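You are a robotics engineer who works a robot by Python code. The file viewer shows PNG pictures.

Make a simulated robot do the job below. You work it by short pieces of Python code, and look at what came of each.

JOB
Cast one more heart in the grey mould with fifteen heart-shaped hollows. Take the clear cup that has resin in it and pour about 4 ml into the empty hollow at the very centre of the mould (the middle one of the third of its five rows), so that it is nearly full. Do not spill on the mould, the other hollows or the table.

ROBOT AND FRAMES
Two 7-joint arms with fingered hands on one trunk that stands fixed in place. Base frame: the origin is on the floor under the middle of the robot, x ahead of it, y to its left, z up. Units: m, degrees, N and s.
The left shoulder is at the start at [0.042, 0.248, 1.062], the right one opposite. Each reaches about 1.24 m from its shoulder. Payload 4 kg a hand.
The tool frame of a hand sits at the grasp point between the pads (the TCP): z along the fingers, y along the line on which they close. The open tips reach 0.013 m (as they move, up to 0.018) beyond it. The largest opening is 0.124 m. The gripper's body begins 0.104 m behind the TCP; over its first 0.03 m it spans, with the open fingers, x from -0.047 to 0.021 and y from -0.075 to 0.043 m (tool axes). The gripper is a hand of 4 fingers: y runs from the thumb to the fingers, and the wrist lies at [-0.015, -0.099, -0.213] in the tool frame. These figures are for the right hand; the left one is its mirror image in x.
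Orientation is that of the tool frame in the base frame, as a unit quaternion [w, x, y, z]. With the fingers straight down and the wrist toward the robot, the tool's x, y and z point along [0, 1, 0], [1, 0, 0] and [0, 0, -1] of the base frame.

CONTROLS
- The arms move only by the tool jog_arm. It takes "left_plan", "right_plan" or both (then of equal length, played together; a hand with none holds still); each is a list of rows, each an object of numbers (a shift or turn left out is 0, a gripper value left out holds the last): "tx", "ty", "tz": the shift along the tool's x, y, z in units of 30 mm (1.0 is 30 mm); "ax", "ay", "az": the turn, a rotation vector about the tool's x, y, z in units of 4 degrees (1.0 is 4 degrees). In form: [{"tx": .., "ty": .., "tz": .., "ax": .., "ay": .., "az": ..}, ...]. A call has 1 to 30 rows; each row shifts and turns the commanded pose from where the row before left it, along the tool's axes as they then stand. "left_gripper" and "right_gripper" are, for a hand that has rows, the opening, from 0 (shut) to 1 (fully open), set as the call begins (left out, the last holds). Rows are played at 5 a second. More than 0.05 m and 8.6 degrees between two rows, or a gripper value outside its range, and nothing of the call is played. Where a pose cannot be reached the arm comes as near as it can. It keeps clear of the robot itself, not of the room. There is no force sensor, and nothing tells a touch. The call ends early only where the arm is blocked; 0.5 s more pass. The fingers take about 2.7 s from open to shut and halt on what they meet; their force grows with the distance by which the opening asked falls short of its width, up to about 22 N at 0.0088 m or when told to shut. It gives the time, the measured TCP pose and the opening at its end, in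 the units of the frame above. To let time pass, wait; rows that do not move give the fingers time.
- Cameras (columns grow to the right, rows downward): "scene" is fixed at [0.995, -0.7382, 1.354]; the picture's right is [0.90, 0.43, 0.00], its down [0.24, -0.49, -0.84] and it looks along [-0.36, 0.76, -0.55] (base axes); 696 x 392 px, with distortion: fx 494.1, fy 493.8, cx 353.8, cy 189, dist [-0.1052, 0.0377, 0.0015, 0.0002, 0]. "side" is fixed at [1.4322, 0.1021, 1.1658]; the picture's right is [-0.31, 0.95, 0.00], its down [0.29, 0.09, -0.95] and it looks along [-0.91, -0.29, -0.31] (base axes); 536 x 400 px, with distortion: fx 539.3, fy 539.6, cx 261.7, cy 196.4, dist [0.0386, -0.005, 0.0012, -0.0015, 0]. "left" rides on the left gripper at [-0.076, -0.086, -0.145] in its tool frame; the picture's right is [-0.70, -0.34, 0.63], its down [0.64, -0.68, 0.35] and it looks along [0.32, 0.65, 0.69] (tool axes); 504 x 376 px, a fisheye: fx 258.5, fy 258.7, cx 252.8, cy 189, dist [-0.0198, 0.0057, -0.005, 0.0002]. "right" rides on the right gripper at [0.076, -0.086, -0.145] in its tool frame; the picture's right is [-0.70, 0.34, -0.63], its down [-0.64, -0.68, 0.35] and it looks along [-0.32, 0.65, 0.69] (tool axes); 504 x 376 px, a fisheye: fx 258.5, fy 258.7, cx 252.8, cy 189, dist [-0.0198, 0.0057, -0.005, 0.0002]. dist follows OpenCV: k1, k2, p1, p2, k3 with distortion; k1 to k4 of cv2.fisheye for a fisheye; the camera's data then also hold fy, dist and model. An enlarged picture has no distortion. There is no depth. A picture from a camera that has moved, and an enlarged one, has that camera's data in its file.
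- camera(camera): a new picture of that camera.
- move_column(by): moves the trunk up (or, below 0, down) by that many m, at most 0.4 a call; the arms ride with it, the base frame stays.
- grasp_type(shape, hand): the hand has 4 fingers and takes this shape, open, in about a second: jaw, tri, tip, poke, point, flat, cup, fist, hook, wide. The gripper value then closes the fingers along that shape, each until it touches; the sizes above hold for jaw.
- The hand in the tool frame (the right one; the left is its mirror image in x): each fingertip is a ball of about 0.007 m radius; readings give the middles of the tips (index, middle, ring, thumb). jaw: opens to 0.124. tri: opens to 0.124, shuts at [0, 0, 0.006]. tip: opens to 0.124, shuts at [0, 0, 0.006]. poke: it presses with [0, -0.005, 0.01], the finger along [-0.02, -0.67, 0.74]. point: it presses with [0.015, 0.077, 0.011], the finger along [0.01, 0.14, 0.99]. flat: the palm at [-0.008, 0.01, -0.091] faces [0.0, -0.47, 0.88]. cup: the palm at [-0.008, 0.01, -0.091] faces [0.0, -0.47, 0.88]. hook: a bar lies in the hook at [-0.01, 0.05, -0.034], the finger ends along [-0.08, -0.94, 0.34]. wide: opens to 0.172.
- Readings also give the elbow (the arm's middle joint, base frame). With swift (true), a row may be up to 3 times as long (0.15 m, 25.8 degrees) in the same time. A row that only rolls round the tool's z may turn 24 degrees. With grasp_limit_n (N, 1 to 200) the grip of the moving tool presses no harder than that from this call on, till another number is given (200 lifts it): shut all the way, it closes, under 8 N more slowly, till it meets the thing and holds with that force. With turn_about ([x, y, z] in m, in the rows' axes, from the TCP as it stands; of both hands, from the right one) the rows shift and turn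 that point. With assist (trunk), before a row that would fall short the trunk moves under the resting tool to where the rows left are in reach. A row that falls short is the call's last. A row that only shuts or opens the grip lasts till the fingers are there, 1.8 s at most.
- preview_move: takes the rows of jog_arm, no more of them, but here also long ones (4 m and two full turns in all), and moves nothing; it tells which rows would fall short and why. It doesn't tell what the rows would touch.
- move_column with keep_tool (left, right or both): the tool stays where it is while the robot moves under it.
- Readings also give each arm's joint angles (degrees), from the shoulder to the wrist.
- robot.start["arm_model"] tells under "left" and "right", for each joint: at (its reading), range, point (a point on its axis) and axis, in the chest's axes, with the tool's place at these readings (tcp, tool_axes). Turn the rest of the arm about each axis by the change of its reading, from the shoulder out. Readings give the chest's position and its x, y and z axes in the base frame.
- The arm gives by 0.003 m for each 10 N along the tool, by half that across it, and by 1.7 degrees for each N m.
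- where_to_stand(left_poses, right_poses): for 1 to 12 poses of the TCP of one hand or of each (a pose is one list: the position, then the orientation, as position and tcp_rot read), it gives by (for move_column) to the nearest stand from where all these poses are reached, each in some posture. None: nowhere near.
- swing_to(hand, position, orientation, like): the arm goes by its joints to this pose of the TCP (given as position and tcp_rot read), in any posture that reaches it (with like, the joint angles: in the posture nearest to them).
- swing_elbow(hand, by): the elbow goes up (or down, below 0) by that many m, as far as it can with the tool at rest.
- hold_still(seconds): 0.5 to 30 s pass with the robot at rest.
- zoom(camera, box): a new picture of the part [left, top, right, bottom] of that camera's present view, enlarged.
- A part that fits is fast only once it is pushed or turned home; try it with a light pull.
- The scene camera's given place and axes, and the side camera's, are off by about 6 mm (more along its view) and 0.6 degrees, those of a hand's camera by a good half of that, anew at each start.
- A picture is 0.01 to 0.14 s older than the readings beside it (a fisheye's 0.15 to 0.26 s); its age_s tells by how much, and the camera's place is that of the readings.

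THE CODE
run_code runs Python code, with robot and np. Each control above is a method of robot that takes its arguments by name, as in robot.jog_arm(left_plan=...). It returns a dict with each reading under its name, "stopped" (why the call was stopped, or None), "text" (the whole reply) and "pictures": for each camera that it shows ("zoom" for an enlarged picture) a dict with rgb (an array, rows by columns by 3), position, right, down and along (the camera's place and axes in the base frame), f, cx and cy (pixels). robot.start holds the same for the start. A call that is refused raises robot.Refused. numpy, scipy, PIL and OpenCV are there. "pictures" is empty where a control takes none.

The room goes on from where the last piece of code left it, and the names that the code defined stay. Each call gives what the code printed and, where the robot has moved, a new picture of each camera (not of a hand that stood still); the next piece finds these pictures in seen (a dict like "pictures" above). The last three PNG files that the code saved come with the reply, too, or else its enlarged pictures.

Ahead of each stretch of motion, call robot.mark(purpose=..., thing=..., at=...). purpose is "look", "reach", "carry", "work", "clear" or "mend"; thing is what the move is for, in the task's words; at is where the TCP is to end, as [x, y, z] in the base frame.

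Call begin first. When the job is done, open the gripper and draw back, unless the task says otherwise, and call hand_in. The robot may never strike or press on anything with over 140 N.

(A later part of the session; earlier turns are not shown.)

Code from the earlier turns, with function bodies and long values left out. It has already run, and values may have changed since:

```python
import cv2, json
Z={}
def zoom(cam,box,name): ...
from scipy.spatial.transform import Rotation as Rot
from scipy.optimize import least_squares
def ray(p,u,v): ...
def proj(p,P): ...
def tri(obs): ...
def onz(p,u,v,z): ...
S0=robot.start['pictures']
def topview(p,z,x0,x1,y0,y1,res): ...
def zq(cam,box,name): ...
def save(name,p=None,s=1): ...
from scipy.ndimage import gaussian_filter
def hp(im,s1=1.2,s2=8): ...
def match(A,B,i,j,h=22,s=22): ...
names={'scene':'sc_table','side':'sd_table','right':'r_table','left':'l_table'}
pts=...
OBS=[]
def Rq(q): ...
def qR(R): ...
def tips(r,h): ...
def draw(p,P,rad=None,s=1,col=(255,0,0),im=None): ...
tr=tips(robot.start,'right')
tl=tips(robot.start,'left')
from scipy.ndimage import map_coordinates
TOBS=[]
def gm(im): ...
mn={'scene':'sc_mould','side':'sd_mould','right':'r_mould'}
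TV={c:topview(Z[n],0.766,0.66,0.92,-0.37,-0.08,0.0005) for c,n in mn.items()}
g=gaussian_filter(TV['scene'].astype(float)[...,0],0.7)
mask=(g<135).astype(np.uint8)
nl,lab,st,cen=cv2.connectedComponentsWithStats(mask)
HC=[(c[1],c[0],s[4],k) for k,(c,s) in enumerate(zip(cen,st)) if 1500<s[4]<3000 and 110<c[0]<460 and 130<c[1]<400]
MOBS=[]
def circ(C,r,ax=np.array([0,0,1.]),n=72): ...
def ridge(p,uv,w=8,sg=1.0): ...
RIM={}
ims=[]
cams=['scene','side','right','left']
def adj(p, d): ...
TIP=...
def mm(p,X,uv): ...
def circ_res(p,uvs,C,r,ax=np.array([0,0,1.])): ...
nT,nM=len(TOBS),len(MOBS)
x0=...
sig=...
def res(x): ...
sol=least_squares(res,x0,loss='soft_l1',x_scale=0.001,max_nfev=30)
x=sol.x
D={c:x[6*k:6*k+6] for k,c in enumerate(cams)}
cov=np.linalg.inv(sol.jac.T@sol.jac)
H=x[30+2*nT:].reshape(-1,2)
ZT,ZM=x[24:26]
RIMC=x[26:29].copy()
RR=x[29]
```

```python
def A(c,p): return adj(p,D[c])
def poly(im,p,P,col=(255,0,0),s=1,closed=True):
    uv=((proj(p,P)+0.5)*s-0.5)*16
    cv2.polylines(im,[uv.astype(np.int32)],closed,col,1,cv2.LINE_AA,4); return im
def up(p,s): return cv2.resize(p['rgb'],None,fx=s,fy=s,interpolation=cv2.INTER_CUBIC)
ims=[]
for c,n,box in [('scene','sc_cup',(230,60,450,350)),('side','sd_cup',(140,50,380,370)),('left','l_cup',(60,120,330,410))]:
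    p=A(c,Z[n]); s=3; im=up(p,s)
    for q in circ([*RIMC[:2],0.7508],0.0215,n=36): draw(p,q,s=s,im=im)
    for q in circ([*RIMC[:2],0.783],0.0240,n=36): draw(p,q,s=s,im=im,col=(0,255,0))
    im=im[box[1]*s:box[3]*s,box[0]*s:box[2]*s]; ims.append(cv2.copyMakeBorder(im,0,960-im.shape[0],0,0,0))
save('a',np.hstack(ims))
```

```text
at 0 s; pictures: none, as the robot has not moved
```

View /workdir/runs/start0/a.png

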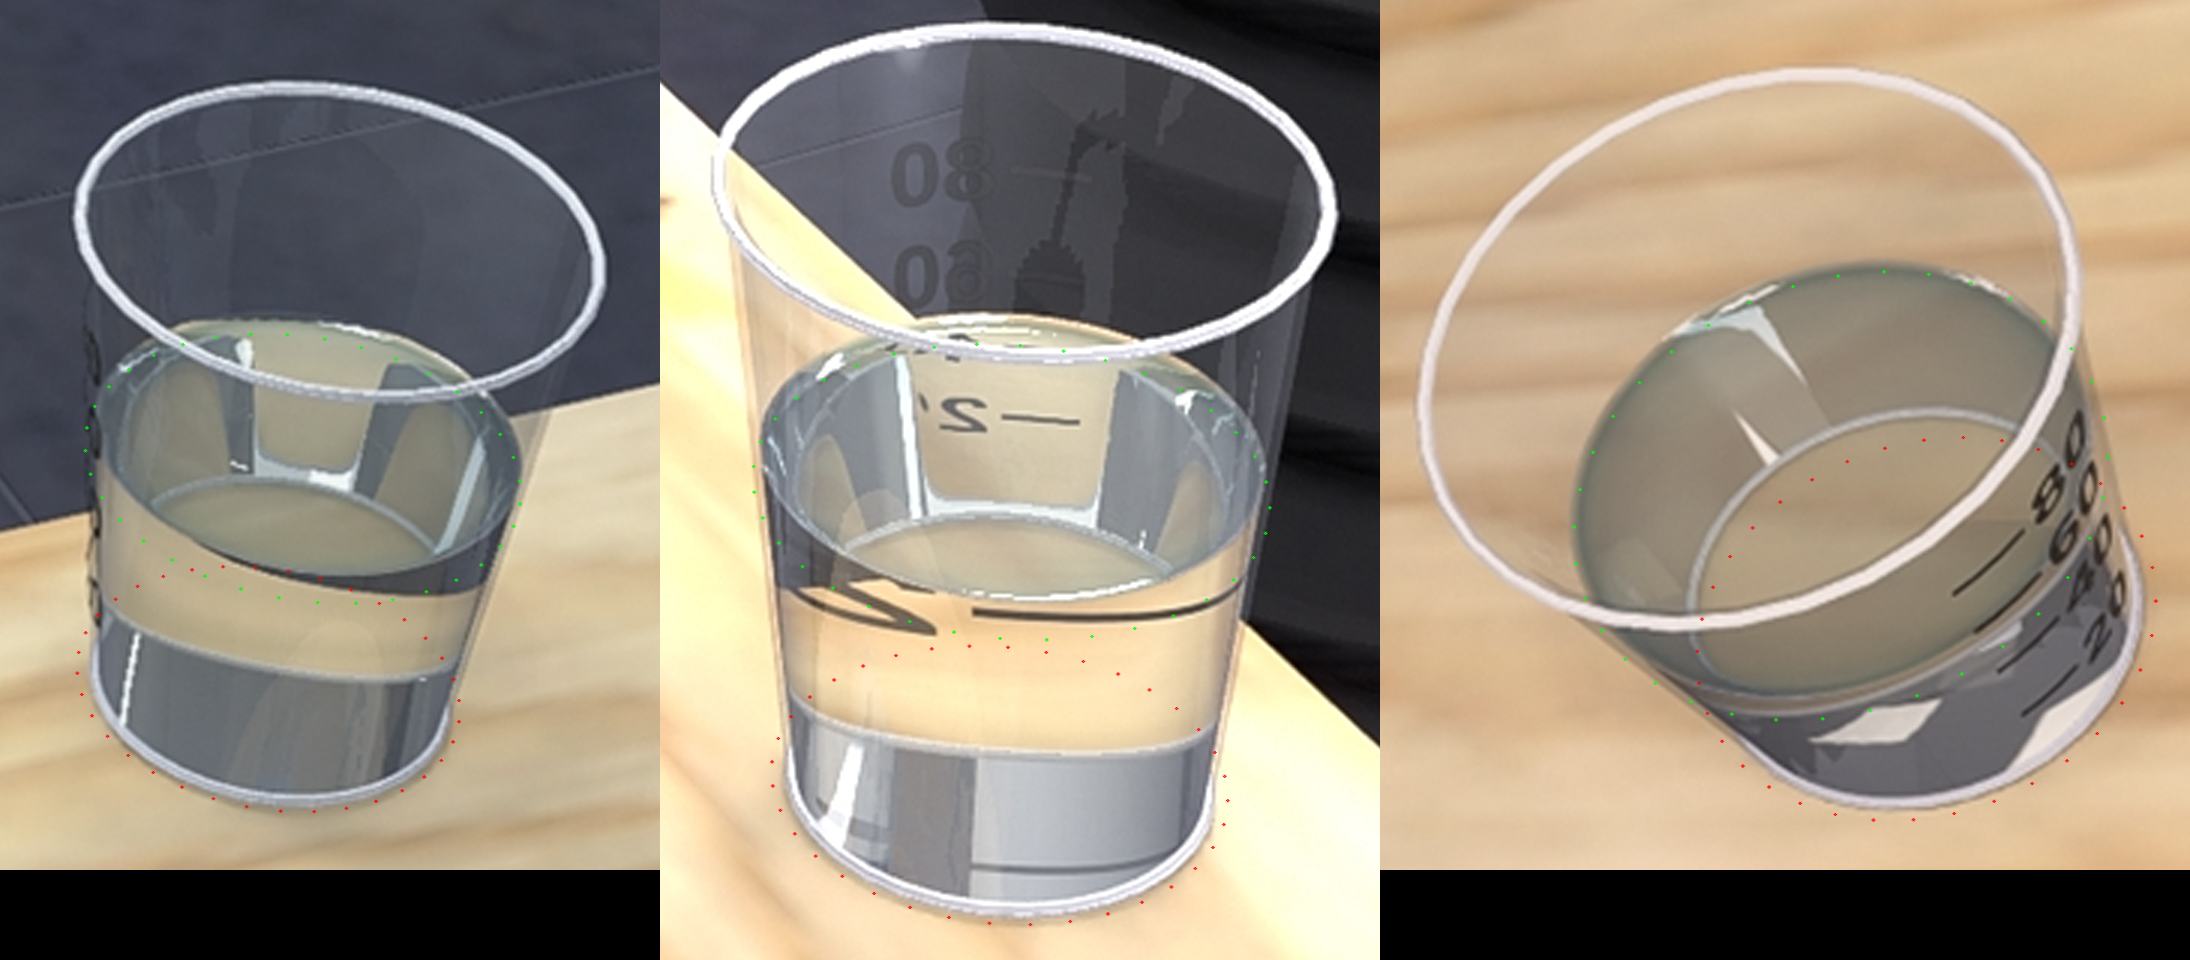

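```python
# volume held against tilt
rb,rt,Hh=0.0192,0.0270,0.0638
zz=(np.arange(400)+.5)/400*Hh; rr=rb+(rt-rb)*zz/Hh
def Vheld(th,head=0.):
    t=np.radians(th); x=(-( (Hh-zz)*np.cos(t)-rt*np.sin(t)+head))/np.sin(t)   # liquid where X> x
    c=np.clip(x/rr,-1,1); return (rr**2*(np.arccos(c)-c*np.sqrt(1-c*c))).sum()*Hh/400*1e6
print('V0',[(d,round((np.pi*rr**2)[zz<d].sum()*Hh/400*1e6,1)) for d in (0.032,0.033,0.034,0.035)])
print([(t,round(Vheld(t),1),round(Vheld(t,0.001),1)) for t in range(44,66,2)])
def Rtool(yaw,pitch):
    y,p=np.radians([yaw,pitch]); f=np.array([np.cos(y),np.sin(y),0]); z=f*np.cos(p)-np.array([0,0,np.sin(p)]); yy=np.array([np.sin(y),-np.cos(y),0])
    return np.stack([np.cross(yy,z),yy,z],1)
def rows_from(P0,R0,poses):
    rows=[];p,R=np.array(P0),R0
    for P,Q in poses:
        t=R.T@(P-p)/0.03; a=np.degrees(Rot.from_matrix(R.T@Q).as_rotvec())/4
        rows.append(dict(zip(['tx','ty','tz','ax','ay','az'],[float(v) for v in (*t,*a)]))); p,R=P,Q
    return rows
def rowmax(rows): return max(np.linalg.norm([r['tx'],r['ty'],r['tz']])*.03 for r in rows),max(np.linalg.norm([r['ax'],r['ay'],r['az']])*4 for r in rows)
def slerp(R0,R1,s): return R0@Rot.from_rotvec(Rot.from_matrix(R0.T@R1).as_rotvec()*s).as_matrix()
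def bez(C,s):
    C=[np.array(c,float) for c in C]
    while len(C)>1: C=[a+(b-a)*s for a,b in zip(C[:-1],C[1:])]
    return C[0]
def ease(s): s=np.clip(s,0,1); return s*s*(3-2*s)
last=robot.start
P0=np.array(last['right_position']); R0=Rq(last['right_tcp_rot'])
YAW=22.;PIT=15.
Rg=Rtool(YAW,PIT); fw=np.array([np.cos(np.radians(YAW)),np.sin(np.radians(YAW)),0])
Pg=np.array([*RIMC[:2],0.796])-0.007*fw
Ppre=Pg-0.065*fw+np.array([0,0,0.012])
C=[P0,P0+np.array([0,0.06,-0.15]),Ppre-0.10*fw+np.array([0,-0.02,0.05]),Ppre]
N=24
poses=[(bez(C,ease(k/N)),slerp(R0,Rg,ease(k/(N-3)))) for k in range(1,N+1)]
rows=rows_from(P0,R0,poses); print(rowmax(rows),np.degrees(Rot.from_matrix(R0.T@Rg).magnitude()))
for P,R in poses[::2]: print(P,'cam',P+R@[.076,-.086,-.145],'wrist',P+R@[-.015,-.099,-.213],'ring',P+R@[-.047,.089,-.02])
HOL=np.array([0.7843,-0.2283,ZM])
Ppour=HOL+np.array([0,0,0.065])-0.025*fw
more=[(Pg,Rg),(Pg+[0,0,.05],Rg),(Ppour,Rtool(YAW,PIT+30)),(Ppour,Rtool(YAW,PIT+50)),(Ppour,Rtool(YAW,PIT+65))]
r=robot.preview_move(right_plan=rows_from(P0,R0,poses+more)); print(r['text'])
```

```text
V0 [(0.032, np.float64(45.2)), (0.033, np.float64(46.8)), (0.034, np.float64(48.5)), (0.035, np.float64(50.1))]
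[(44, np.float64(57.5), np.float64(60.0)), (46, np.float64(54.5), np.float64(57.0)), (48, np.float64(51.3), np.float64(53.9)), (50, np.float64(47.9), np.float64(50.6)), (52, np.float64(44.4), np.float64(47.2)), (54, np.float64(40.6), np.float64(43.5)), (56, np.float64(36.7), np.float64(39.6)), (58, np.float64(32.8), np.float64(35.6)), (60, np.float64(29.0), np.float64(31.8)), (62, np.float64(25.3), np.float64(28.0)), (64, np.float64(21.8), np.float64(24.4))]
(np.float64(0.03553708556635097), np.float64(6.975436507830033)) 97.7299810877668
[ 0.7101 -0.4346  1.0626] cam [ 0.6241 -0.3593  1.208 ] wrist [ 0.6102 -0.4508  1.2751] ring [ 0.7987 -0.4823  1.0825]
[ 0.71   -0.4266  1.0461] cam [ 0.6221 -0.3551  1.1922] wrist [ 0.6013 -0.4494  1.2536] ring [ 0.7954 -0.4797  1.0664]
[ 0.7098 -0.4075  1.0178] cam [ 0.618  -0.3428  1.1647] wrist [ 0.5849 -0.4403  1.2146] ring [ 0.7887 -0.47    1.038 ]
[ 0.7096 -0.374   0.9834] cam [ 0.6116 -0.3177  1.1299] wrist [ 0.5634 -0.4159  1.1631] ring [ 0.7788 -0.4477  1.0012]
[ 0.7101 -0.3255  0.9477] cam [ 0.6042 -0.2777  1.0916] wrist [ 0.5405 -0.3718  1.1041] ring [ 0.7671 -0.41    0.9599]
[ 0.7129 -0.2657  0.9142] cam [ 0.5977 -0.2251  1.0531] wrist [ 0.521  -0.3094  1.0434] ring [ 0.7562 -0.3587  0.9174]
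[ 0.7193 -0.2018  0.8848] cam [ 0.5949 -0.166   1.0169] wrist [ 0.5096 -0.2356  0.9861] ring [ 0.7495 -0.2996  0.8767]
[ 0.7304 -0.1423  0.8603] cam [ 0.5978 -0.1086  0.9847] wrist [ 0.5085 -0.1613  0.9366] ring [ 0.7493 -0.2411  0.8403]
[ 0.7457 -0.0942  0.8405] cam [ 0.607  -0.0607  0.9581] wrist [ 0.5174 -0.0976  0.8975] ring [ 0.7564 -0.1916  0.8101]
[ 0.7632 -0.0612  0.8252] cam [ 0.6207 -0.0269  0.938 ] wrist [ 0.5323 -0.0526  0.8701] ring [ 0.769  -0.1565  0.7876]
[ 0.7792 -0.0426  0.8145] cam [ 0.6354 -0.0079  0.9254] wrist [ 0.5478 -0.0293  0.8551] ring [ 0.7834 -0.1369  0.7743]
[ 0.7892 -0.0348  0.8088] cam [ 0.6454 -0.0002  0.9197] wrist [ 0.5577 -0.0216  0.8494] ring [ 0.7933 -0.1291  0.7685]
every row is in reach
right fingertips at the last pose, as now bent (base frame): [[0.793, -0.298, 0.829], [0.778, -0.304, 0.826], [0.762, -0.311, 0.828], [0.734, -0.173, 0.832]]
at 0 s; pictures: scene, side
```

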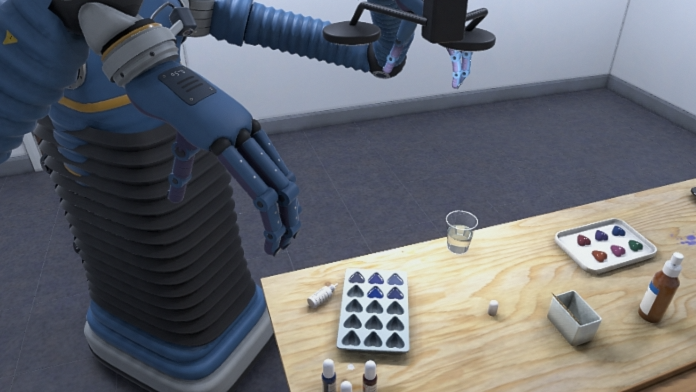

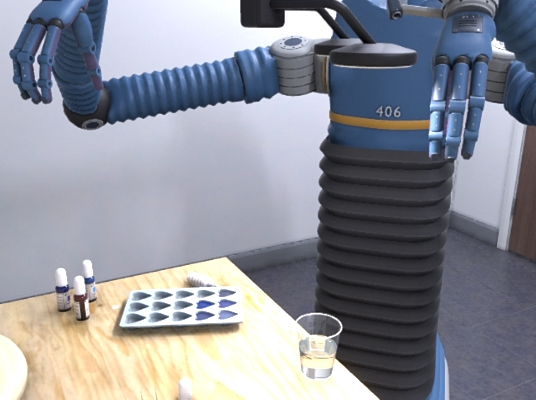

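```python
Ppre=Pg-0.06*fw+np.array([0,0,0.022])
C=[P0,P0+np.array([0,0.06,-0.15]),Ppre-0.09*fw+np.array([0,-0.03,0.055]),Ppre]
N=22
poses=[(bez(C,ease(k/N)),slerp(R0,Rg,ease(k/(N-3)))) for k in range(1,N+1)]
rows=rows_from(P0,R0,poses); print(rowmax(rows))
LOG=[]
def show(r):
    global last
    last=r; LOG.append({k:v for k,v in r.items() if k!='pictures'})
    R=Rq(r['right_tcp_rot'])
    print('t',r['time_s'],'stopped',r['stopped'],'pos',r['right_position'],'yaw %.2f pitch %.2f roll %.2f'%(np.degrees(np.arctan2(R[0,1],-R[1,1])),np.degrees(np.arctan2(-R[2,2],R[2,0])),np.degrees(np.arcsin(R[2,1]))),'w',r['right_gripper_width'])
    print(' tips',r['right_fingertips'],'joints',r['right_joint angles'],'elbow',r['right_elbow'],'left',r['left_position'],'chest',r['chest position'])
robot.mark(purpose='reach',thing='clear cup with resin',at=[float(v) for v in Pg])
r=robot.jog_arm(right_plan=rows,right_gripper=0.68); show(r); print(r['text']); print(Ppre)
CMD=poses[-1]
```

```text
(np.float64(0.03814899617823618), np.float64(7.708400607739009))
t 5.4 stopped None pos [0.7934, -0.0314, 0.8197] yaw 21.89 pitch 15.18 roll 0.21 w 0.0848
 tips [[0.0082, 0.0494, 0.0049], [-0.0086, 0.0487, 0.0056], [-0.0259, 0.0494, -0.0008], [-0.0004, -0.0503, 0.0032]] joints [38.1, 15.4, -43.3, 115.3, -34.5, -82.8, 135.3] elbow [0.3146, -0.3588, 0.6332] left [0.7169, 0.12, 1.0246] chest [0.0082, 0.0021, 1.066]
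time_s: 5.4
left_position: [0.7169, 0.12, 1.0246]
left_tcp_rot: [-0.001, 0.707, 0.708, -0.001]
left_gripper_width: 0.124
left_shape: jaw
left_fingertips: [[-0.0077, 0.0687, 0.0058], [0.0089, 0.0692, 0.0046], [0.0257, 0.0696, 0.0004], [0.0002, -0.0685, 0.0018]]
left_joint angles: [78.6, 28.3, -41.5, 113.5, 46.4, -115.2, 53.1]
left_elbow: [0.4914, 0.4716, 0.9247]
right_position: [0.7934, -0.0314, 0.8197]
right_tcp_rot: [-0.114, 0.78, 0.152, 0.597]
right_gripper_width: 0.0848
right_shape: jaw
right_fingertips: [[0.0082, 0.0494, 0.0049], [-0.0086, 0.0487, 0.0056], [-0.0259, 0.0494, -0.0008], [-0.0004, -0.0503, 0.0032]]
right_joint angles: [38.1, 15.4, -43.3, 115.3, -34.5, -82.8, 135.3]
right_elbow: [0.3146, -0.3588, 0.6332]
right joints allow a turn about the tool's z of: [70.0, -220.0]
trunk travel left (down, up): [-0.225, 0.253]
chest position: [0.0082, 0.0021, 1.066]
chest axes: [[0.9874, -0.0001, -0.158], [0.0, 1.0, -0.0008], [0.158, 0.0008, 0.9874]]
[ 0.7952 -0.0321  0.818 ]
at 5 s; pictures: scene, right, side
```

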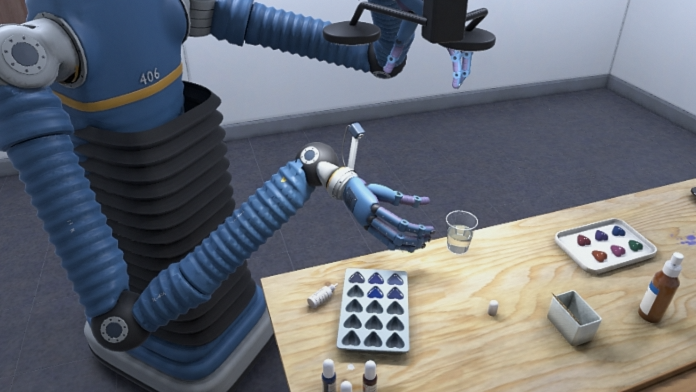

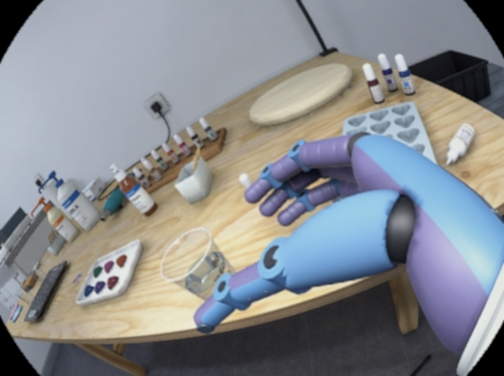

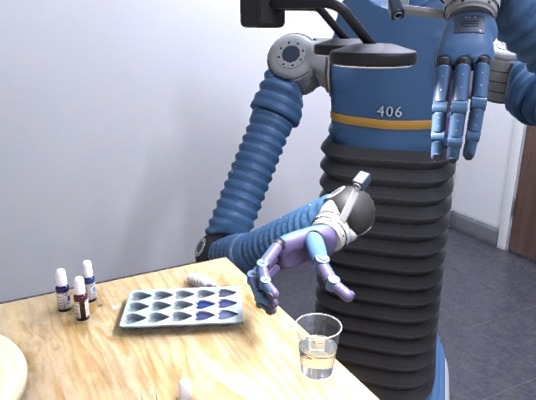

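```python
tr=tips(last,'right'); print(tr)
zq('scene',[370,180,490,260],'a1'); zq('side',[240,250,370,390],'a2'); zq('right',[140,140,340,345],'a3')
for n,c in [('a1','scene'),('a2','side'),('a3','right')]:
    p=A(c,Z[n]); s=2; im=up(p,s); draw(p,tr,0.007,s,im=im); draw(p,circ(RIMC,RR,n=36),s=s,im=im); draw(p,circ([*RIMC[:2],0.7508],0.020,n=36),s=s,im=im); save(n,im)
```

```text
[[ 0.8182 -0.0746  0.8265]
 [ 0.8145 -0.0754  0.8101]
 [ 0.8048 -0.0801  0.7951]
 [ 0.7774  0.0164  0.8183]]
at 5 s; pictures: a1.png, a2.png, a3.png
```

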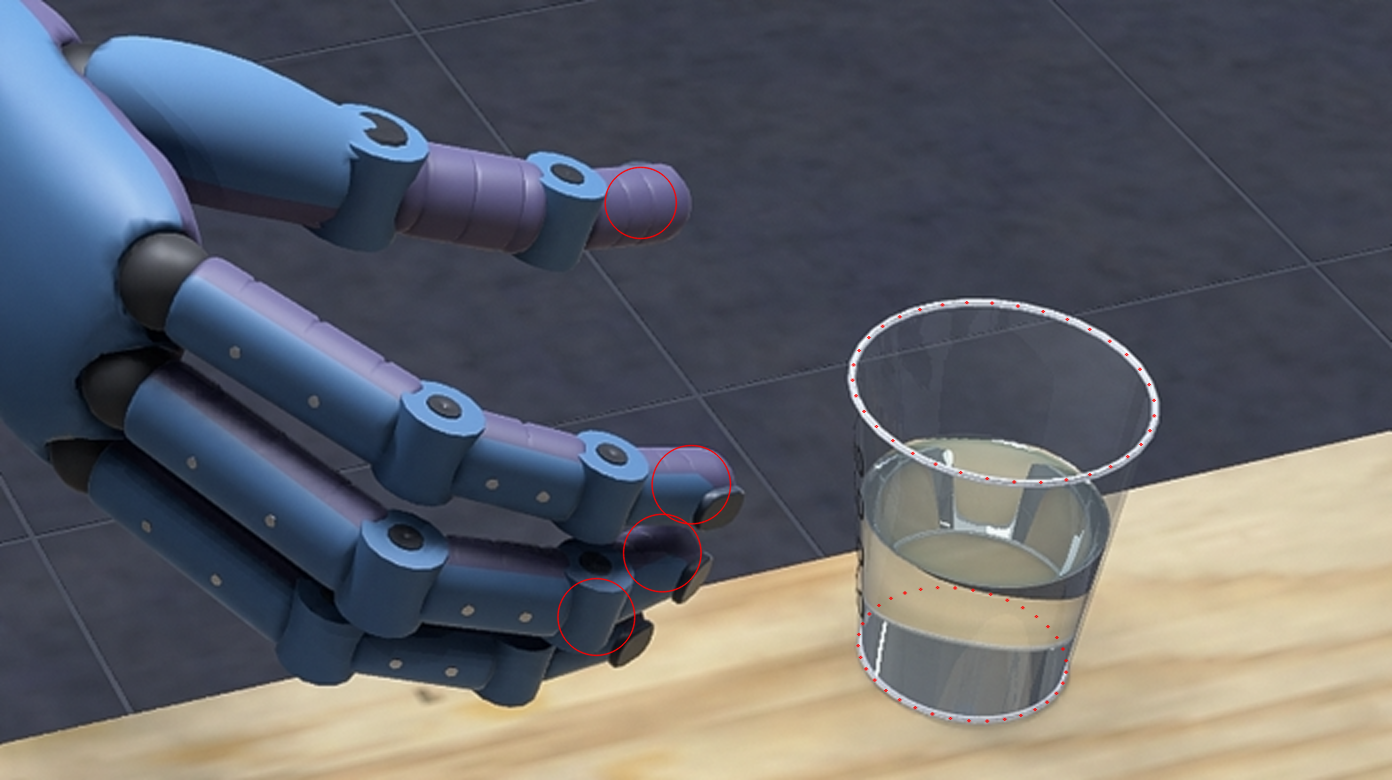

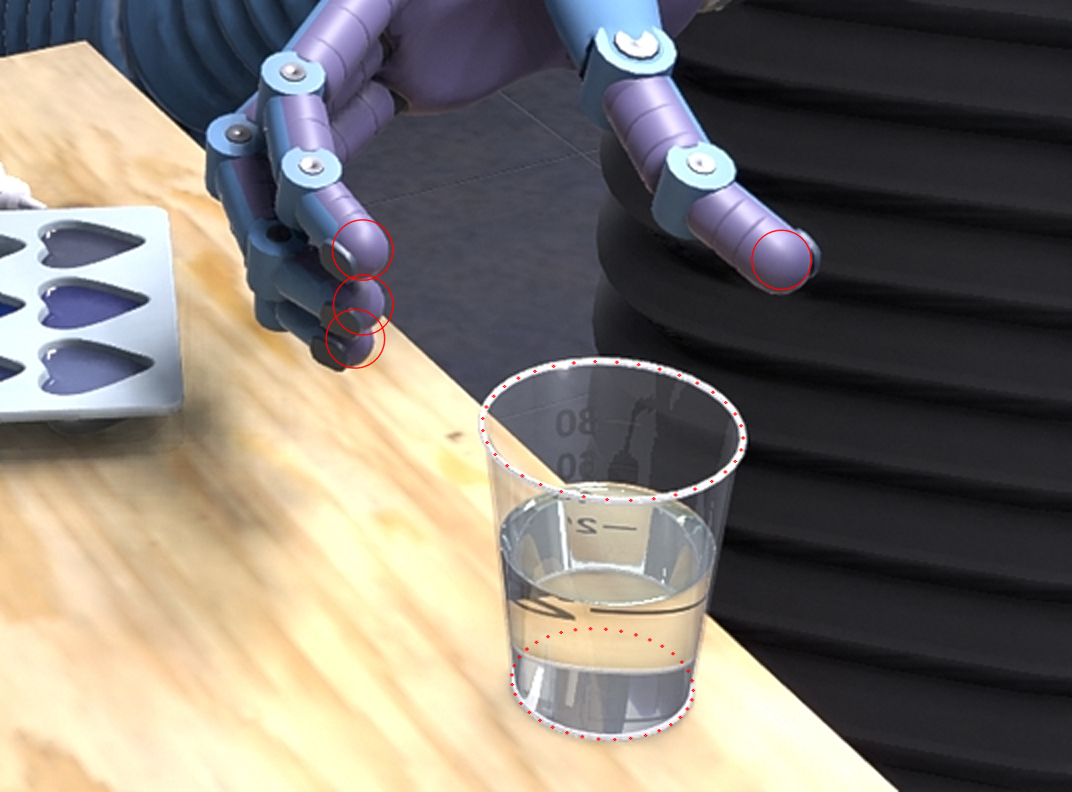

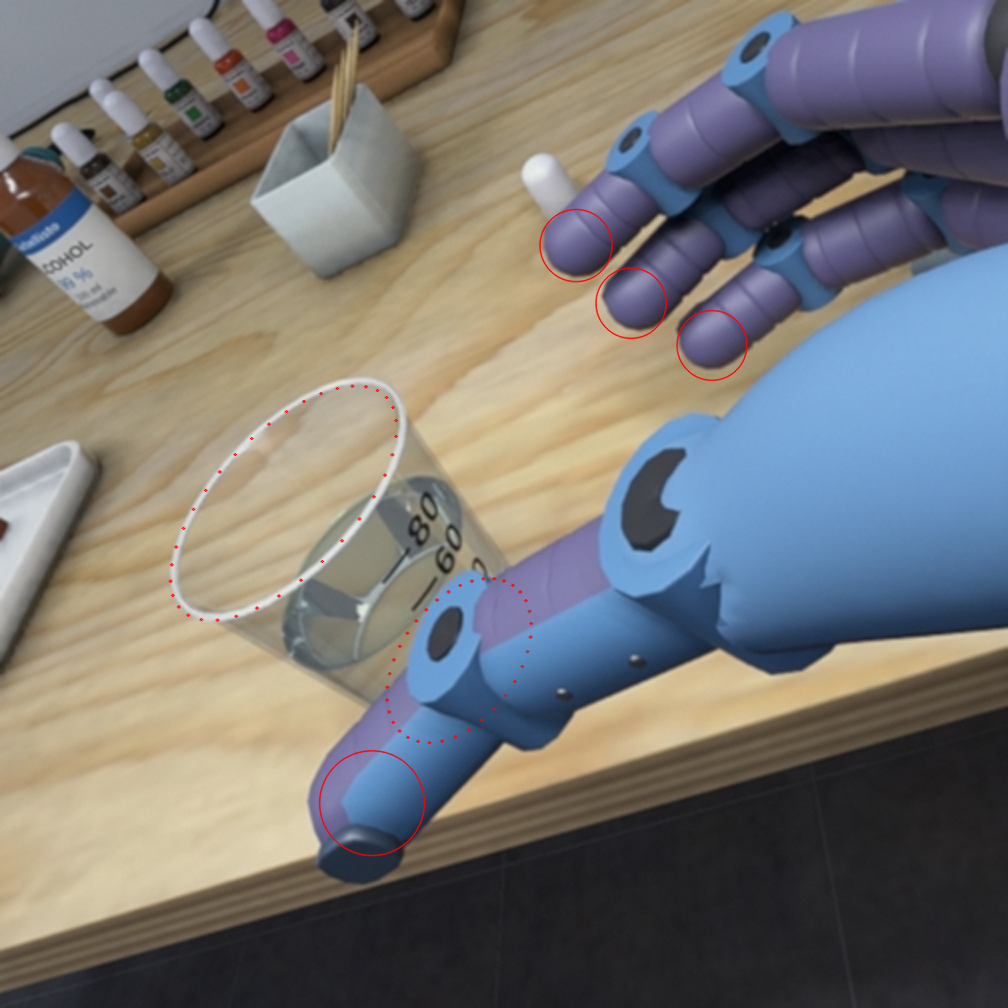

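```python
def cur(): return np.array(last['right_position']),Rq(last['right_tcp_rot'])
P0,R0=cur()
Pg=np.array([*RIMC[:2],0.7955])+0.002*fw
C=[P0,P0+0.02*fw+[0,0,-0.014],Pg-0.02*fw+[0,0,0.002],Pg]
N=7
poses=[(bez(C,ease(k/N)),slerp(R0,Rg,ease(k/N))) for k in range(1,N+1)]
robot.mark(purpose='reach',thing='clear cup with resin',at=[float(v) for v in Pg])
r=robot.jog_arm(right_plan=rows_from(P0,R0,poses)); show(r); print(Pg)
if r['stopped'] is None and np.linalg.norm(np.array(r['right_position'])-Pg)<0.003:
    r=robot.jog_arm(right_plan=[{'tx':0}],right_gripper=0.0,grasp_limit_n=8); show(r); print(r['text'])
    zq('scene',[400,185,510,265],'a1'); zq('side',[260,280,380,390],'a2'); zq('right',[160,140,360,345],'a3')
    for n,c in [('a1','scene'),('a2','side'),('a3','right')]:
        p=A(c,Z[n]); s=2; im=up(p,s); draw(p,circ(RIMC,RR,n=36),s=s,im=im); draw(p,circ([*RIMC[:2],0.7508],0.020,n=36),s=s,im=im); save(n,im)
```

```text
t 7.3 stopped None pos [0.8588, -0.0057, 0.7952] yaw 21.94 pitch 14.88 roll -0.15 w 0.0848
 tips [[0.0082, 0.0494, 0.0049], [-0.0086, 0.0487, 0.0056], [-0.0259, 0.0494, -0.0008], [-0.0004, -0.0503, 0.0032]] joints [41.6, 11.8, -43.5, 104.4, -35.1, -77.4, 138.7] elbow [0.3395, -0.3311, 0.6413] left [0.7169, 0.1202, 1.0246] chest [0.0095, 0.0014, 1.0652]
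[ 0.8592 -0.0062  0.7955]
t 8.9 stopped None pos [0.8588, -0.0054, 0.7947] yaw 21.94 pitch 14.88 roll -0.15 w 0.0594
 tips [[0.0081, 0.0366, 0.005], [-0.009, 0.0356, 0.0046], [-0.0253, 0.0327, 0.0004], [0.0, -0.0377, 0.0073]] joints [41.5, 11.8, -43.5, 104.3, -35.2, -77.3, 138.8] elbow [0.3416, -0.3293, 0.6447] left [0.7169, 0.1202, 1.0246] chest [0.0095, 0.0014, 1.0652]
time_s: 8.9
left_position: [0.7169, 0.1202, 1.0246]
left_tcp_rot: [-0.001, 0.707, 0.708, -0.001]
left_gripper_width: 0.124
left_shape: jaw
left_fingertips: [[-0.0077, 0.0687, 0.0058], [0.0089, 0.0692, 0.0046], [0.0257, 0.0696, 0.0004], [0.0002, -0.0685, 0.0018]]
left_joint angles: [78.7, 28.2, -41.5, 113.5, 46.4, -115.2, 53.1]
left_elbow: [0.4908, 0.4735, 0.9237]
right_position: [0.8588, -0.0054, 0.7947]
right_tcp_rot: [-0.117, 0.778, 0.15, 0.598]
right_gripper_width: 0.0594
right_shape: jaw
right_fingertips: [[0.0081, 0.0366, 0.005], [-0.009, 0.0356, 0.0046], [-0.0253, 0.0327, 0.0004], [0.0, -0.0377, 0.0073]]
right_joint angles: [41.5, 11.8, -43.5, 104.3, -35.2, -77.3, 138.8]
right_elbow: [0.3416, -0.3293, 0.6447]
right joints allow a turn about the tool's z of: [80.0, -360.0]
trunk travel left (down, up): [-0.225, 0.253]
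chest position: [0.0095, 0.0014, 1.0652]
chest axes: [[0.9873, -0.0002, -0.159], [0.0, 1.0, -0.0011], [0.159, 0.0011, 0.9873]]
at 9 s; pictures: scene, right, side, a1.png, a2.png, a3.png
```

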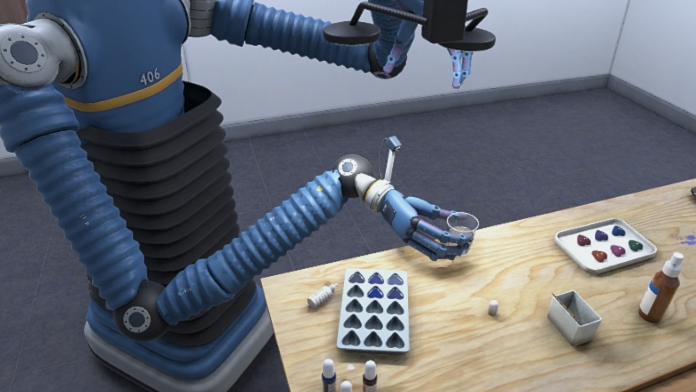

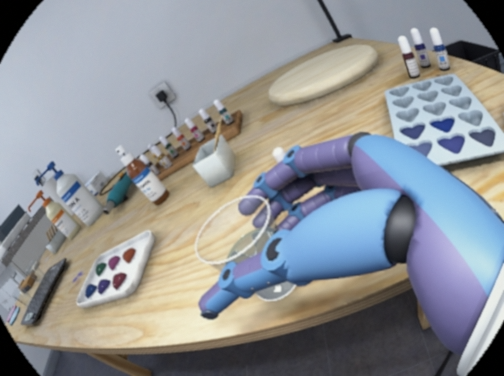

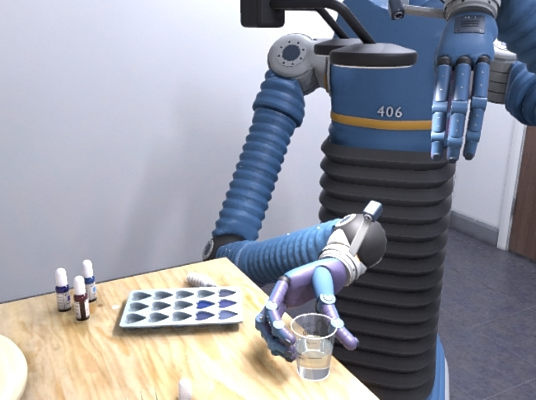

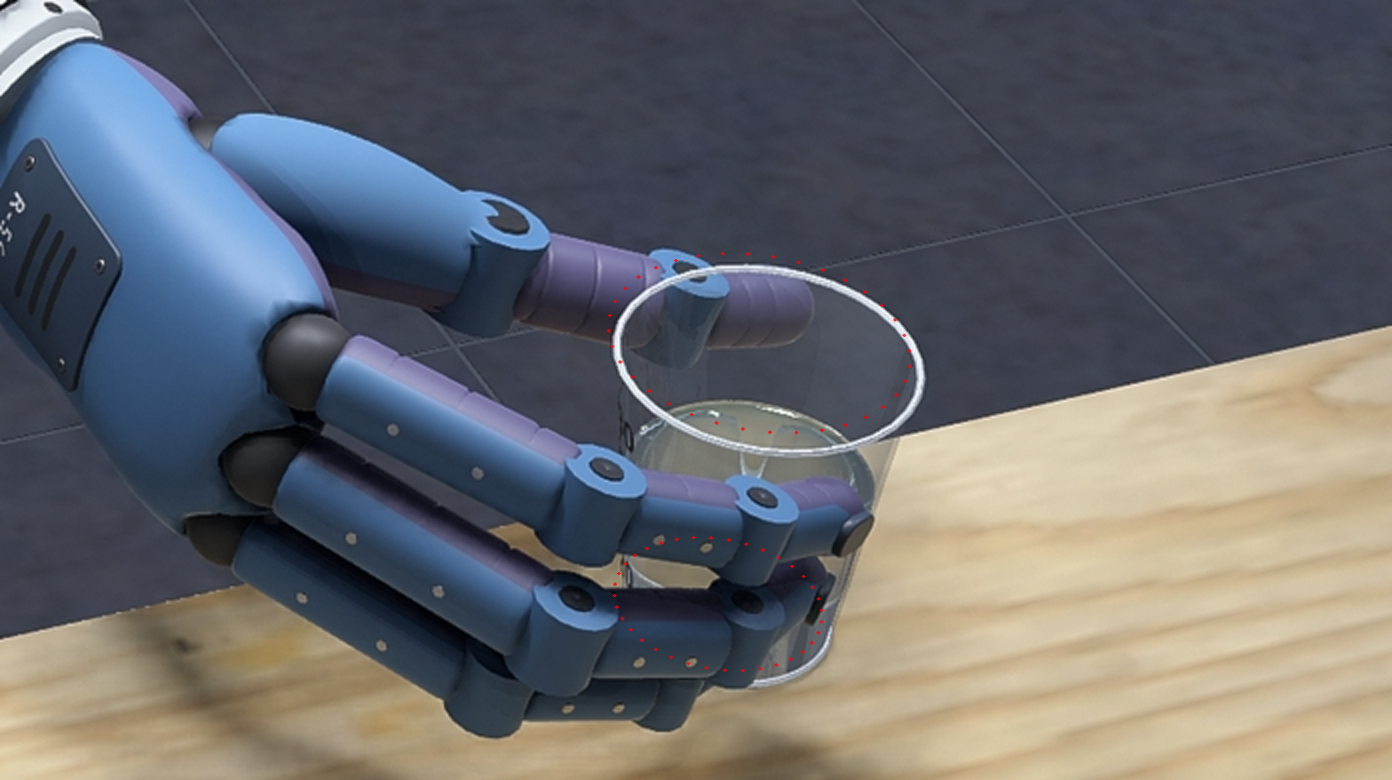

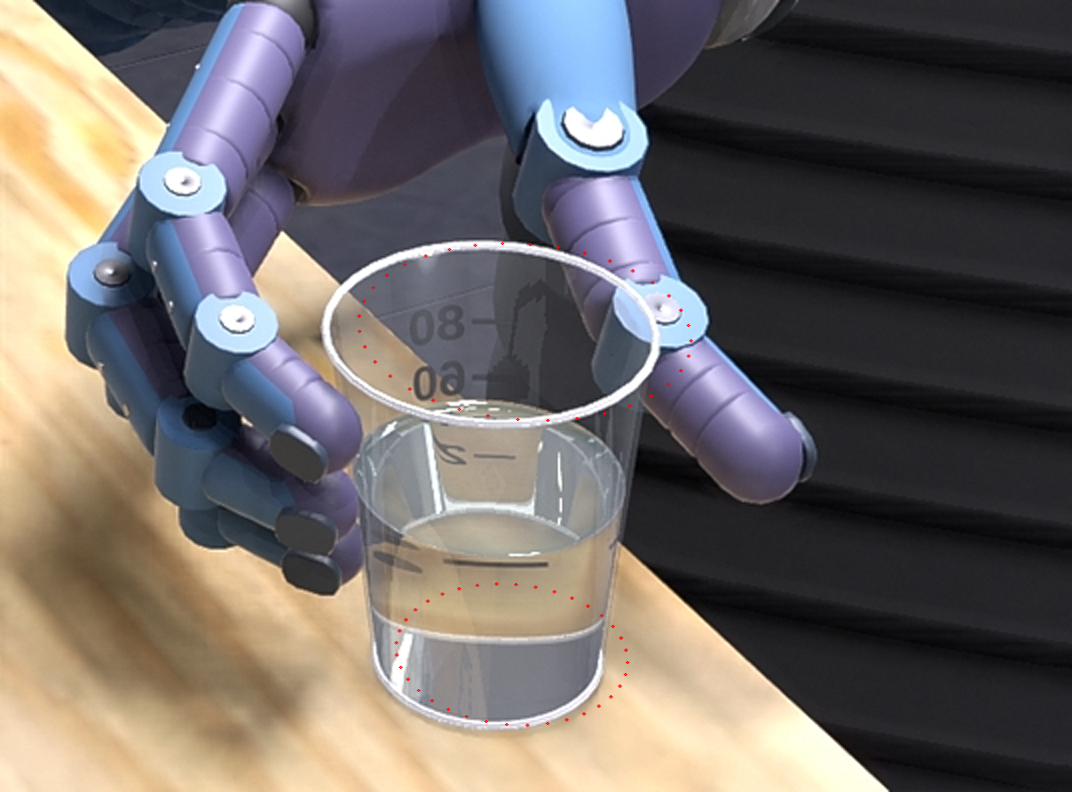

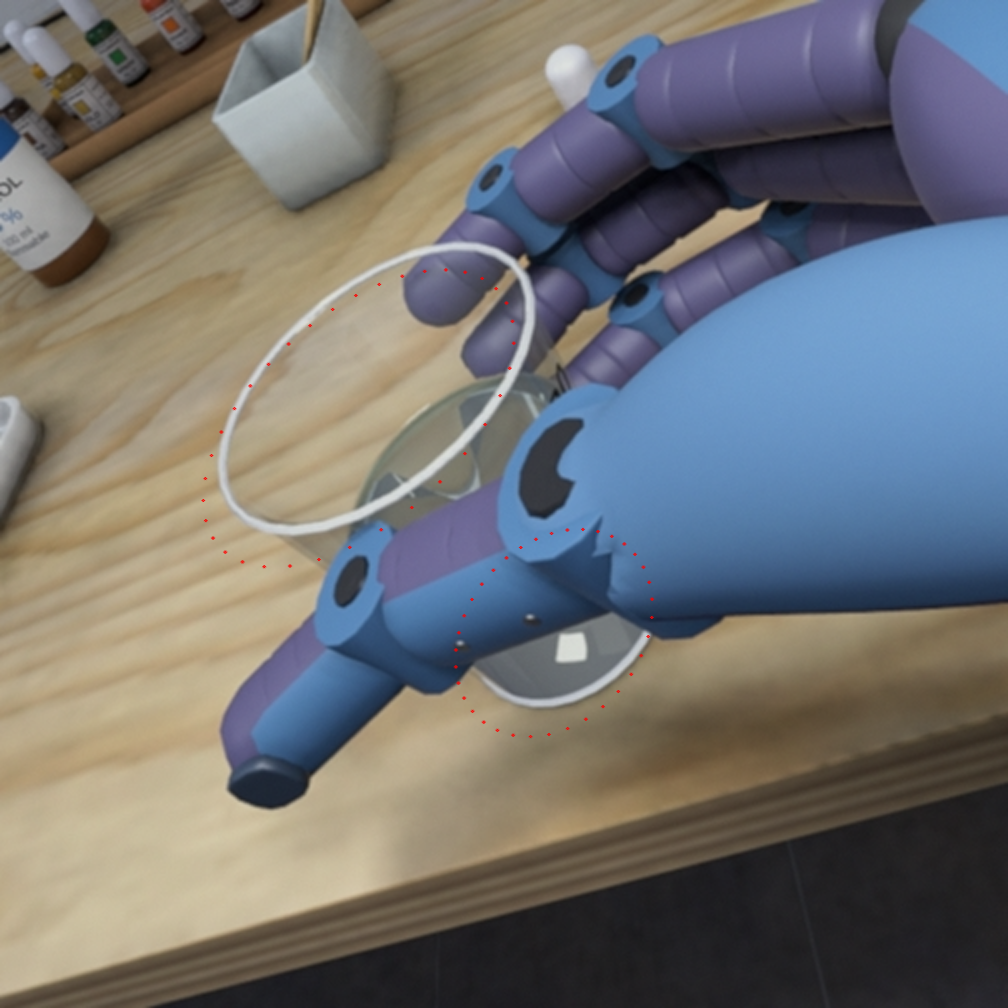

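```python
CH=0.0641; RB=0.0200
def box_for(cam,P,m=6):
    p=A(cam,robot.camera(camera=cam)['pictures'][cam]); uv=proj(p,P); h,w=p['rgb'].shape[:2]
    return [int(max(0,uv[:,0].min()-m)),int(max(0,uv[:,1].min()-m)),int(min(w,uv[:,0].max()+m)),int(min(h,uv[:,1].max()+m))]
def fitcup(C,ax,name='fit',cs=('scene','side','right'),usebase=('scene','side'),w0=14,extra=None,pics=None):
    C=np.array(C,float); ax=np.array(ax,float)
    pts_=np.vstack([circ(C,RR+.006,ax),circ(C-CH*ax,RB+.006,ax)]+([extra] if extra is not None else []))
    ps=pics or {c:A(c,zq(c,box_for(c,pts_),'f_'+c)) for c in cs}
    e1=np.cross(ax,[0,1,0.01]); e1/=np.linalg.norm(e1); e2=np.cross(ax,e1)
    def un(x):
        a=ax+x[3]*e1+x[4]*e2; return C+x[:3],a/np.linalg.norm(a)
    x=np.zeros(5)
    for w in (w0,6,3):
        c_,a_=un(x)
        ob={c:ridge(p,proj(p,circ(c_,RR,a_)),w,1.3) for c,p in ps.items()}
        bb={}
        for c in usebase:
            if c not in ps: continue
            p=ps[c]; B=circ(c_-CH*a_,RB,a_); n=B-(c_-CH*a_); v=p['position']-B
            vis=((n*v).sum(1)>0)|((v@a_)<0)
            uv=proj(p,B); q=ridge(p,uv,w,1.3)
            if len(q):
                k=np.argmin(((q[:,None]-uv[None])**2).sum(2),1); q=q[vis[k]]
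            if len(q): bb[c]=q
        def f(x):
            c_,a_=un(x)
            return np.concatenate([circ_res(ps[c],ob[c],c_,RR,a_)*(0.3 if c=='right' else 1) for c in ps]+[circ_res(ps[c],bb[c],c_-CH*a_,RB,a_) for c in bb])/0.0003
        s=least_squares(f,x,loss='cauchy',x_scale=[.001]*3+[.02]*2); x=s.x
    c_,a_=un(x); ims=[]
    for c,p in ps.items():
        im=up(p,1.5); draw(p,circ(c_,RR,a_,36),s=1.5,im=im); draw(p,circ(c_-CH*a_,RB,a_,36),s=1.5,im=im)
        ims.append(cv2.copyMakeBorder(im,0,760-im.shape[0],0,0,0))
    save(name,np.hstack(ims))
    P,R=cur()
    print('rim',c_,'axis',a_,'tilt %.2f'%np.degrees(np.arccos(a_[2])),'| in hand',R.T@(c_-P),R.T@a_,'med res mm %.2f'%(np.median(abs(s.fun))*.3))
    return c_,a_,ps
c_,a_,ps=fitcup(RIMC+[0.002,-0.0055,0],[0,0,1.],'fit1')
P,R=cur(); CIN=R.T@(c_-P); AIN=R.T@a_
REF=zq('right',[180,180,320,320],'ref')
```

```text
rim [ 0.8604 -0.0119  0.8154] axis [ 0.0117 -0.0149  0.9998] tilt 1.08 | in hand [ 0.0198  0.0066 -0.0062] [ 0.9677  0.0155 -0.2516] med res mm 0.16
at 9 s; pictures: none, as the robot has not moved
```

```python
AM=robot.start['arm_model']['right']
def fk(q,rd=None):
    rd=rd or last
    R=np.eye(3);t=np.zeros(3);pts=[]
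    for k in range(7):
        a=np.array(AM['axis'][k]);p=np.array(AM['point'][k]); pts.append(R@p+t)
        Q=Rot.from_rotvec(a/np.linalg.norm(a)*np.radians(q[k]-AM['at'][k])).as_matrix()
        t=t+R@(p-Q@p); R=R@Q
    Cx=np.array(rd['chest axes']).T; c=np.array(rd['chest position'])
    return c+Cx@(R@AM['tcp']+t),Cx@R@np.array(AM['tool_axes']).T,[c+Cx@p for p in pts]
print(fk(last['right_joint angles'])[:2],cur())
def cup_pose_to_tool(lip,tilt,yaw=YAW):
    # tool pose that puts the cup's lowest rim point at lip, the axis tilted toward yaw
    y=np.radians(yaw); f=np.array([np.cos(y),np.sin(y),0]); t=np.radians(tilt)
    ax=f*np.sin(t)+np.array([0,0,np.cos(t)]); out=f*np.cos(t)-np.array([0,0,np.sin(t)])
    o=np.array([0,0,1.]); o=o-AIN*(o@AIN); o/=np.linalg.norm(o)
    R=np.stack([ax,out,np.cross(ax,out)],1)@np.stack([AIN,o,np.cross(AIN,o)],1).T
    return np.array(lip)-R@(CIN+RR*o),R
LIP=HOL+np.array([0,0,0.040])-0.002*fw
for tilt in (35,54):
    Pp,Rp=cup_pose_to_tool(LIP,tilt); print(tilt,Pp)
    q=np.array(last['right_joint angles'],float)
    for ez in (0.70,0.75,0.8,0.85,0.9,0.95,1.0):
        def f(q):
            P,R,pt=fk(q); return np.r_[(P-Pp)*10,Rot.from_matrix(Rp.T@R).as_rotvec(),(pt[3][2]-ez)*3]
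        s=least_squares(f,q); q=s.x; print(ez,np.round(q,0),fk(q)[2][3],round(s.cost,6))
```

```text
(array([ 0.8566, -0.0039,  0.8017]), array([[ 0.2327,  0.373 ,  0.8982],
       [ 0.0955, -0.9279,  0.3605],
       [ 0.9679,  0.0018, -0.2516]])) (array([ 0.8588, -0.0054,  0.7947]), array([[ 0.2391,  0.3737,  0.8962],
       [ 0.0936, -0.9276,  0.3618],
       [ 0.9665, -0.0027, -0.2567]]))
35 [ 0.7486 -0.2359  0.804 ]
0.7 [  41.   33.  -31.  123.    0. -104.  111.] [ 0.3069 -0.5113  0.7   ] 0.0
0.75 [  47.   39.  -40.  123.    6. -103.  120.] [ 0.3207 -0.5566  0.75  ] 0.0
0.8 [  53.   44.  -48.  123.   11. -102.  127.] [ 0.3335 -0.5893  0.8   ] 0.0
0.85 [  61.   48.  -58.  123.   16. -100.  134.] [ 0.3455 -0.6126  0.85  ] 0.0
0.9 [ 69.  51. -68. 123.  20. -98. 141.] [ 0.3568 -0.6281  0.9   ] 0.0
0.95 [ 79.  53. -79. 123.  24. -96. 147.] [ 0.3676 -0.6369  0.95  ] 0.0
1.0 [ 88.  53. -91. 123.  27. -93. 152.] [ 0.3778 -0.6393  1.    ] 0.0
54 [ 0.7499 -0.2354  0.8151]
0.7 [  46.   24.  -27.  117.   -1. -120.   92.] [ 0.3635 -0.4398  0.7   ] 0.0
0.75 [  52.   31.  -36.  117.   10. -120.  103.] [ 0.3747 -0.4985  0.75  ] 0.0
0.8 [  58.   37.  -45.  117.   19. -118.  112.] [ 0.384  -0.5394  0.8   ] 0.0
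0.85 [  64.   42.  -54.  117.   26. -115.  119.] [ 0.392  -0.5688  0.85  ] 0.0
0.9 [  72.   45.  -63.  117.   32. -112.  126.] [ 0.3989 -0.5894  0.9   ] 0.0
0.95 [  80.   47.  -73.  117.   38. -108.  131.] [ 0.4051 -0.6026  0.95  ] 0.0
1.0 [  89.   48.  -84.  117.   42. -104.  136.] [ 0.4105 -0.6091  1.    ] 0.0
at 9 s; pictures: none, as the robot has not moved
```

```python
def liph(t,clear=0.006): 
    t=np.radians(t); return CH*np.cos(t)-(RR-RB)*np.sin(t)+0.0008+clear
for yaw in (30,35,40,45):
    Pp,Rp=cup_pose_to_tool(HOL+[0,0,liph(54)],54,yaw); q=np.array(last['right_joint angles'],float); out=[]
    for ez in (0.68,0.75,0.85,0.95):
        def f(q):
            P,R,pt=fk(q); return np.r_[(P-Pp)*10,Rot.from_matrix(Rp.T@R).as_rotvec(),(pt[3][2]-ez)*3]
        s=least_squares(f,q); q=s.x; out.append(round(q[5]))
    ft=Pp+np.array(last['right_fingertips'])@Rp.T
    # distance of the fingers from the scene camera's sight line to the hollow
    o=np.array(S0['scene']['position']); d=(o-HOL)/np.linalg.norm(o-HOL); e=ft-HOL
    print(yaw,out,'tips to sight line',np.linalg.norm(e-np.outer(e@d,d),axis=1),'tip z',ft[:,2])
```

```text
30 [-115, -114, -108, -101] tips to sight line [0.02   0.0347 0.0515 0.0671] tip z [0.8117 0.8058 0.8038 0.8062]
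35 [-112, -110, -104, -97] tips to sight line [0.0169 0.0315 0.0484 0.067 ] tip z [0.8117 0.8058 0.8038 0.8062]
40 [-109, -106, -100, -93] tips to sight line [0.0137 0.0281 0.0451 0.0668] tip z [0.8117 0.8058 0.8038 0.8062]
45 [-106, -103, -96, -89] tips to sight line [0.0106 0.0247 0.0417 0.0664] tip z [0.8117 0.8058 0.8038 0.8062]
at 9 s; pictures: none, as the robot has not moved
```

```python
YP=27.; fp=np.array([np.cos(np.radians(YP)),np.sin(np.radians(YP)),0])
PG,RG=cur()
Pst,Rst=cup_pose_to_tool(HOL+[0,0,liph(38,0.014)]-0.002*fp,38,YP)
robot.mark(purpose='carry',thing='clear cup with resin',at=[float(v) for v in Pst])
P0,R0=cur(); P1=P0+np.array([-0.002,-0.006,0.03]); N=5
poses=[(bez([P0,P0+[0,0,0.02],P1],ease(k/N)),R0) for k in range(1,N+1)]
r=robot.jog_arm(right_plan=rows_from(P0,R0,poses)); show(r)
def refit(name='fit',**k):
    global CIN,AIN
    P,R=cur(); c_,a_,ps=fitcup(P+R@CIN,R@AIN,name,**k); return c_,a_,ps
c_,a_,ps=refit('fit2')
p=zq('right',[180,180,320,320],'now'); save('cmp',np.hstack([REF['rgb'],p['rgb']]))
```

```text
t 10.2 stopped None pos [0.8572, -0.0122, 0.8263] yaw 21.94 pitch 14.88 roll -0.15 w 0.0583
 tips [[0.0075, 0.034, 0.0051], [-0.0091, 0.0348, 0.0054], [-0.0252, 0.0314, 0.0003], [0.0003, -0.0366, 0.0062]] joints [42.9, 11.9, -42.5, 106.5, -33.2, -79.3, 136.2] elbow [0.3539, -0.33, 0.6511] left [0.7169, 0.1201, 1.0246] chest [0.0096, 0.0014, 1.065]
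rim [ 0.8584 -0.0188  0.8457] axis [ 0.0215 -0.0205  0.9996] tilt 1.70 | in hand [ 0.0185  0.0065 -0.0063] [ 0.9693  0.0243 -0.2448] med res mm 0.19
at 10 s; pictures: scene, right, side, cmp.png
```

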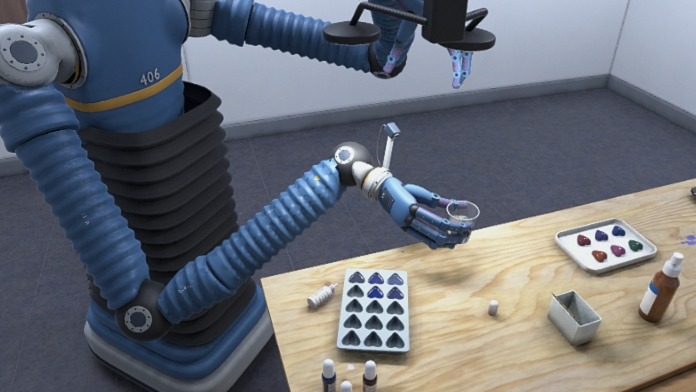

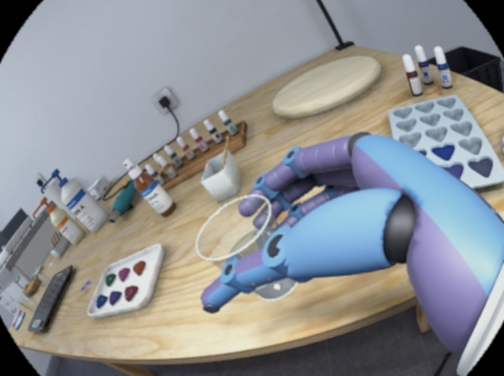

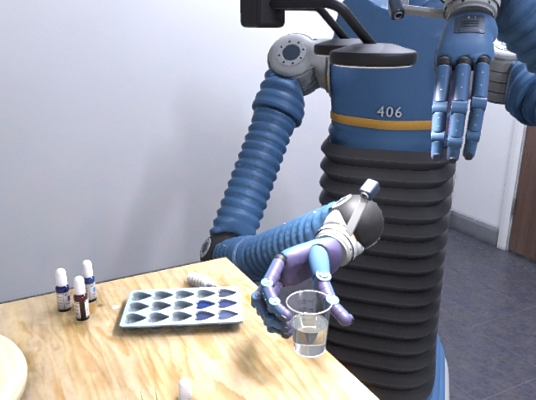

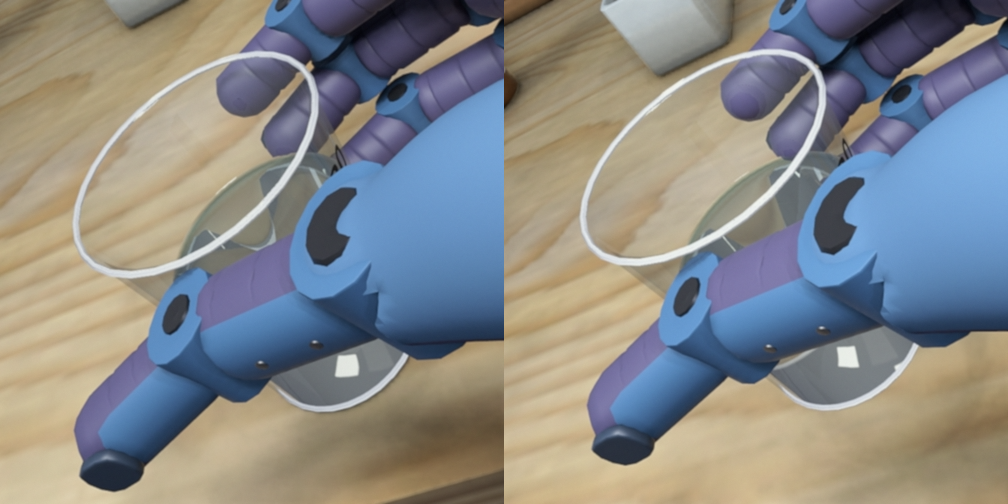

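```python
P,R=cur(); CIN=R.T@(c_-P); AIN=R.T@a_
Pst,Rst=cup_pose_to_tool(HOL+[0,0,liph(38,0.014)]-0.002*fp,38,YP); print(Pst)
P0,R0=cur(); N=20
C=[P0,P0+[-0.03,-0.05,0.015],Pst+[0.0,0.05,0.022],Pst]
poses=[(bez(C,ease(k/N)),slerp(R0,Rst,ease((k-3)/(N-3)))) for k in range(1,N+1)]
low=[min(circ(P+R@(CIN-CH*AIN),RB,R@AIN)[:,2].min(),(P+R@[-.047,.06,-.05])[2]) for P,R in poses]; print(np.array(low))
rows=rows_from(P0,R0,poses); print(rowmax(rows))
robot.mark(purpose='carry',thing='clear cup with resin',at=[float(v) for v in Pst])
r=robot.jog_arm(right_plan=rows); show(r)
HB=circ(HOL,0.02)
c_,a_,ps=refit('fit3',extra=HB)
p=zq('right',[180,180,320,320],'now2'); save('cmp',np.hstack([Z['now']['rgb'],p['rgb']]))
```

```text
[ 0.7506 -0.2387  0.8269]
[0.7814 0.7823 0.7837 0.7854 0.7872 0.7889 0.7904 0.7916 0.7923 0.7927
 0.7925 0.7919 0.7907 0.7892 0.7874 0.7854 0.7835 0.7819 0.7808 0.7804]
(np.float64(0.022351024110614803), np.float64(3.328698285772193))
t 15.3 stopped None pos [0.7508, -0.2387, 0.8271] yaw 28.18 pitch 51.78 roll 0.71 w 0.0563
 tips [[0.0082, 0.0357, 0.0045], [-0.0091, 0.0348, 0.0054], [-0.0259, 0.0323, 0.0], [-0.0004, -0.0362, 0.0057]] joints [42.9, 33.0, -29.0, 124.0, 5.2, -103.8, 104.5] elbow [0.3178, -0.5134, 0.7108] left [0.7183, 0.1173, 1.0257] chest [0.0084, -0.0011, 1.0657]
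rim [ 0.763  -0.2402  0.8438] axis [0.5328 0.252  0.8078] tilt 36.12 | in hand [ 0.0182  0.0073 -0.0068] [ 0.962   0.0395 -0.2701] med res mm 0.21
at 15 s; pictures: scene, right, side, cmp.png
```

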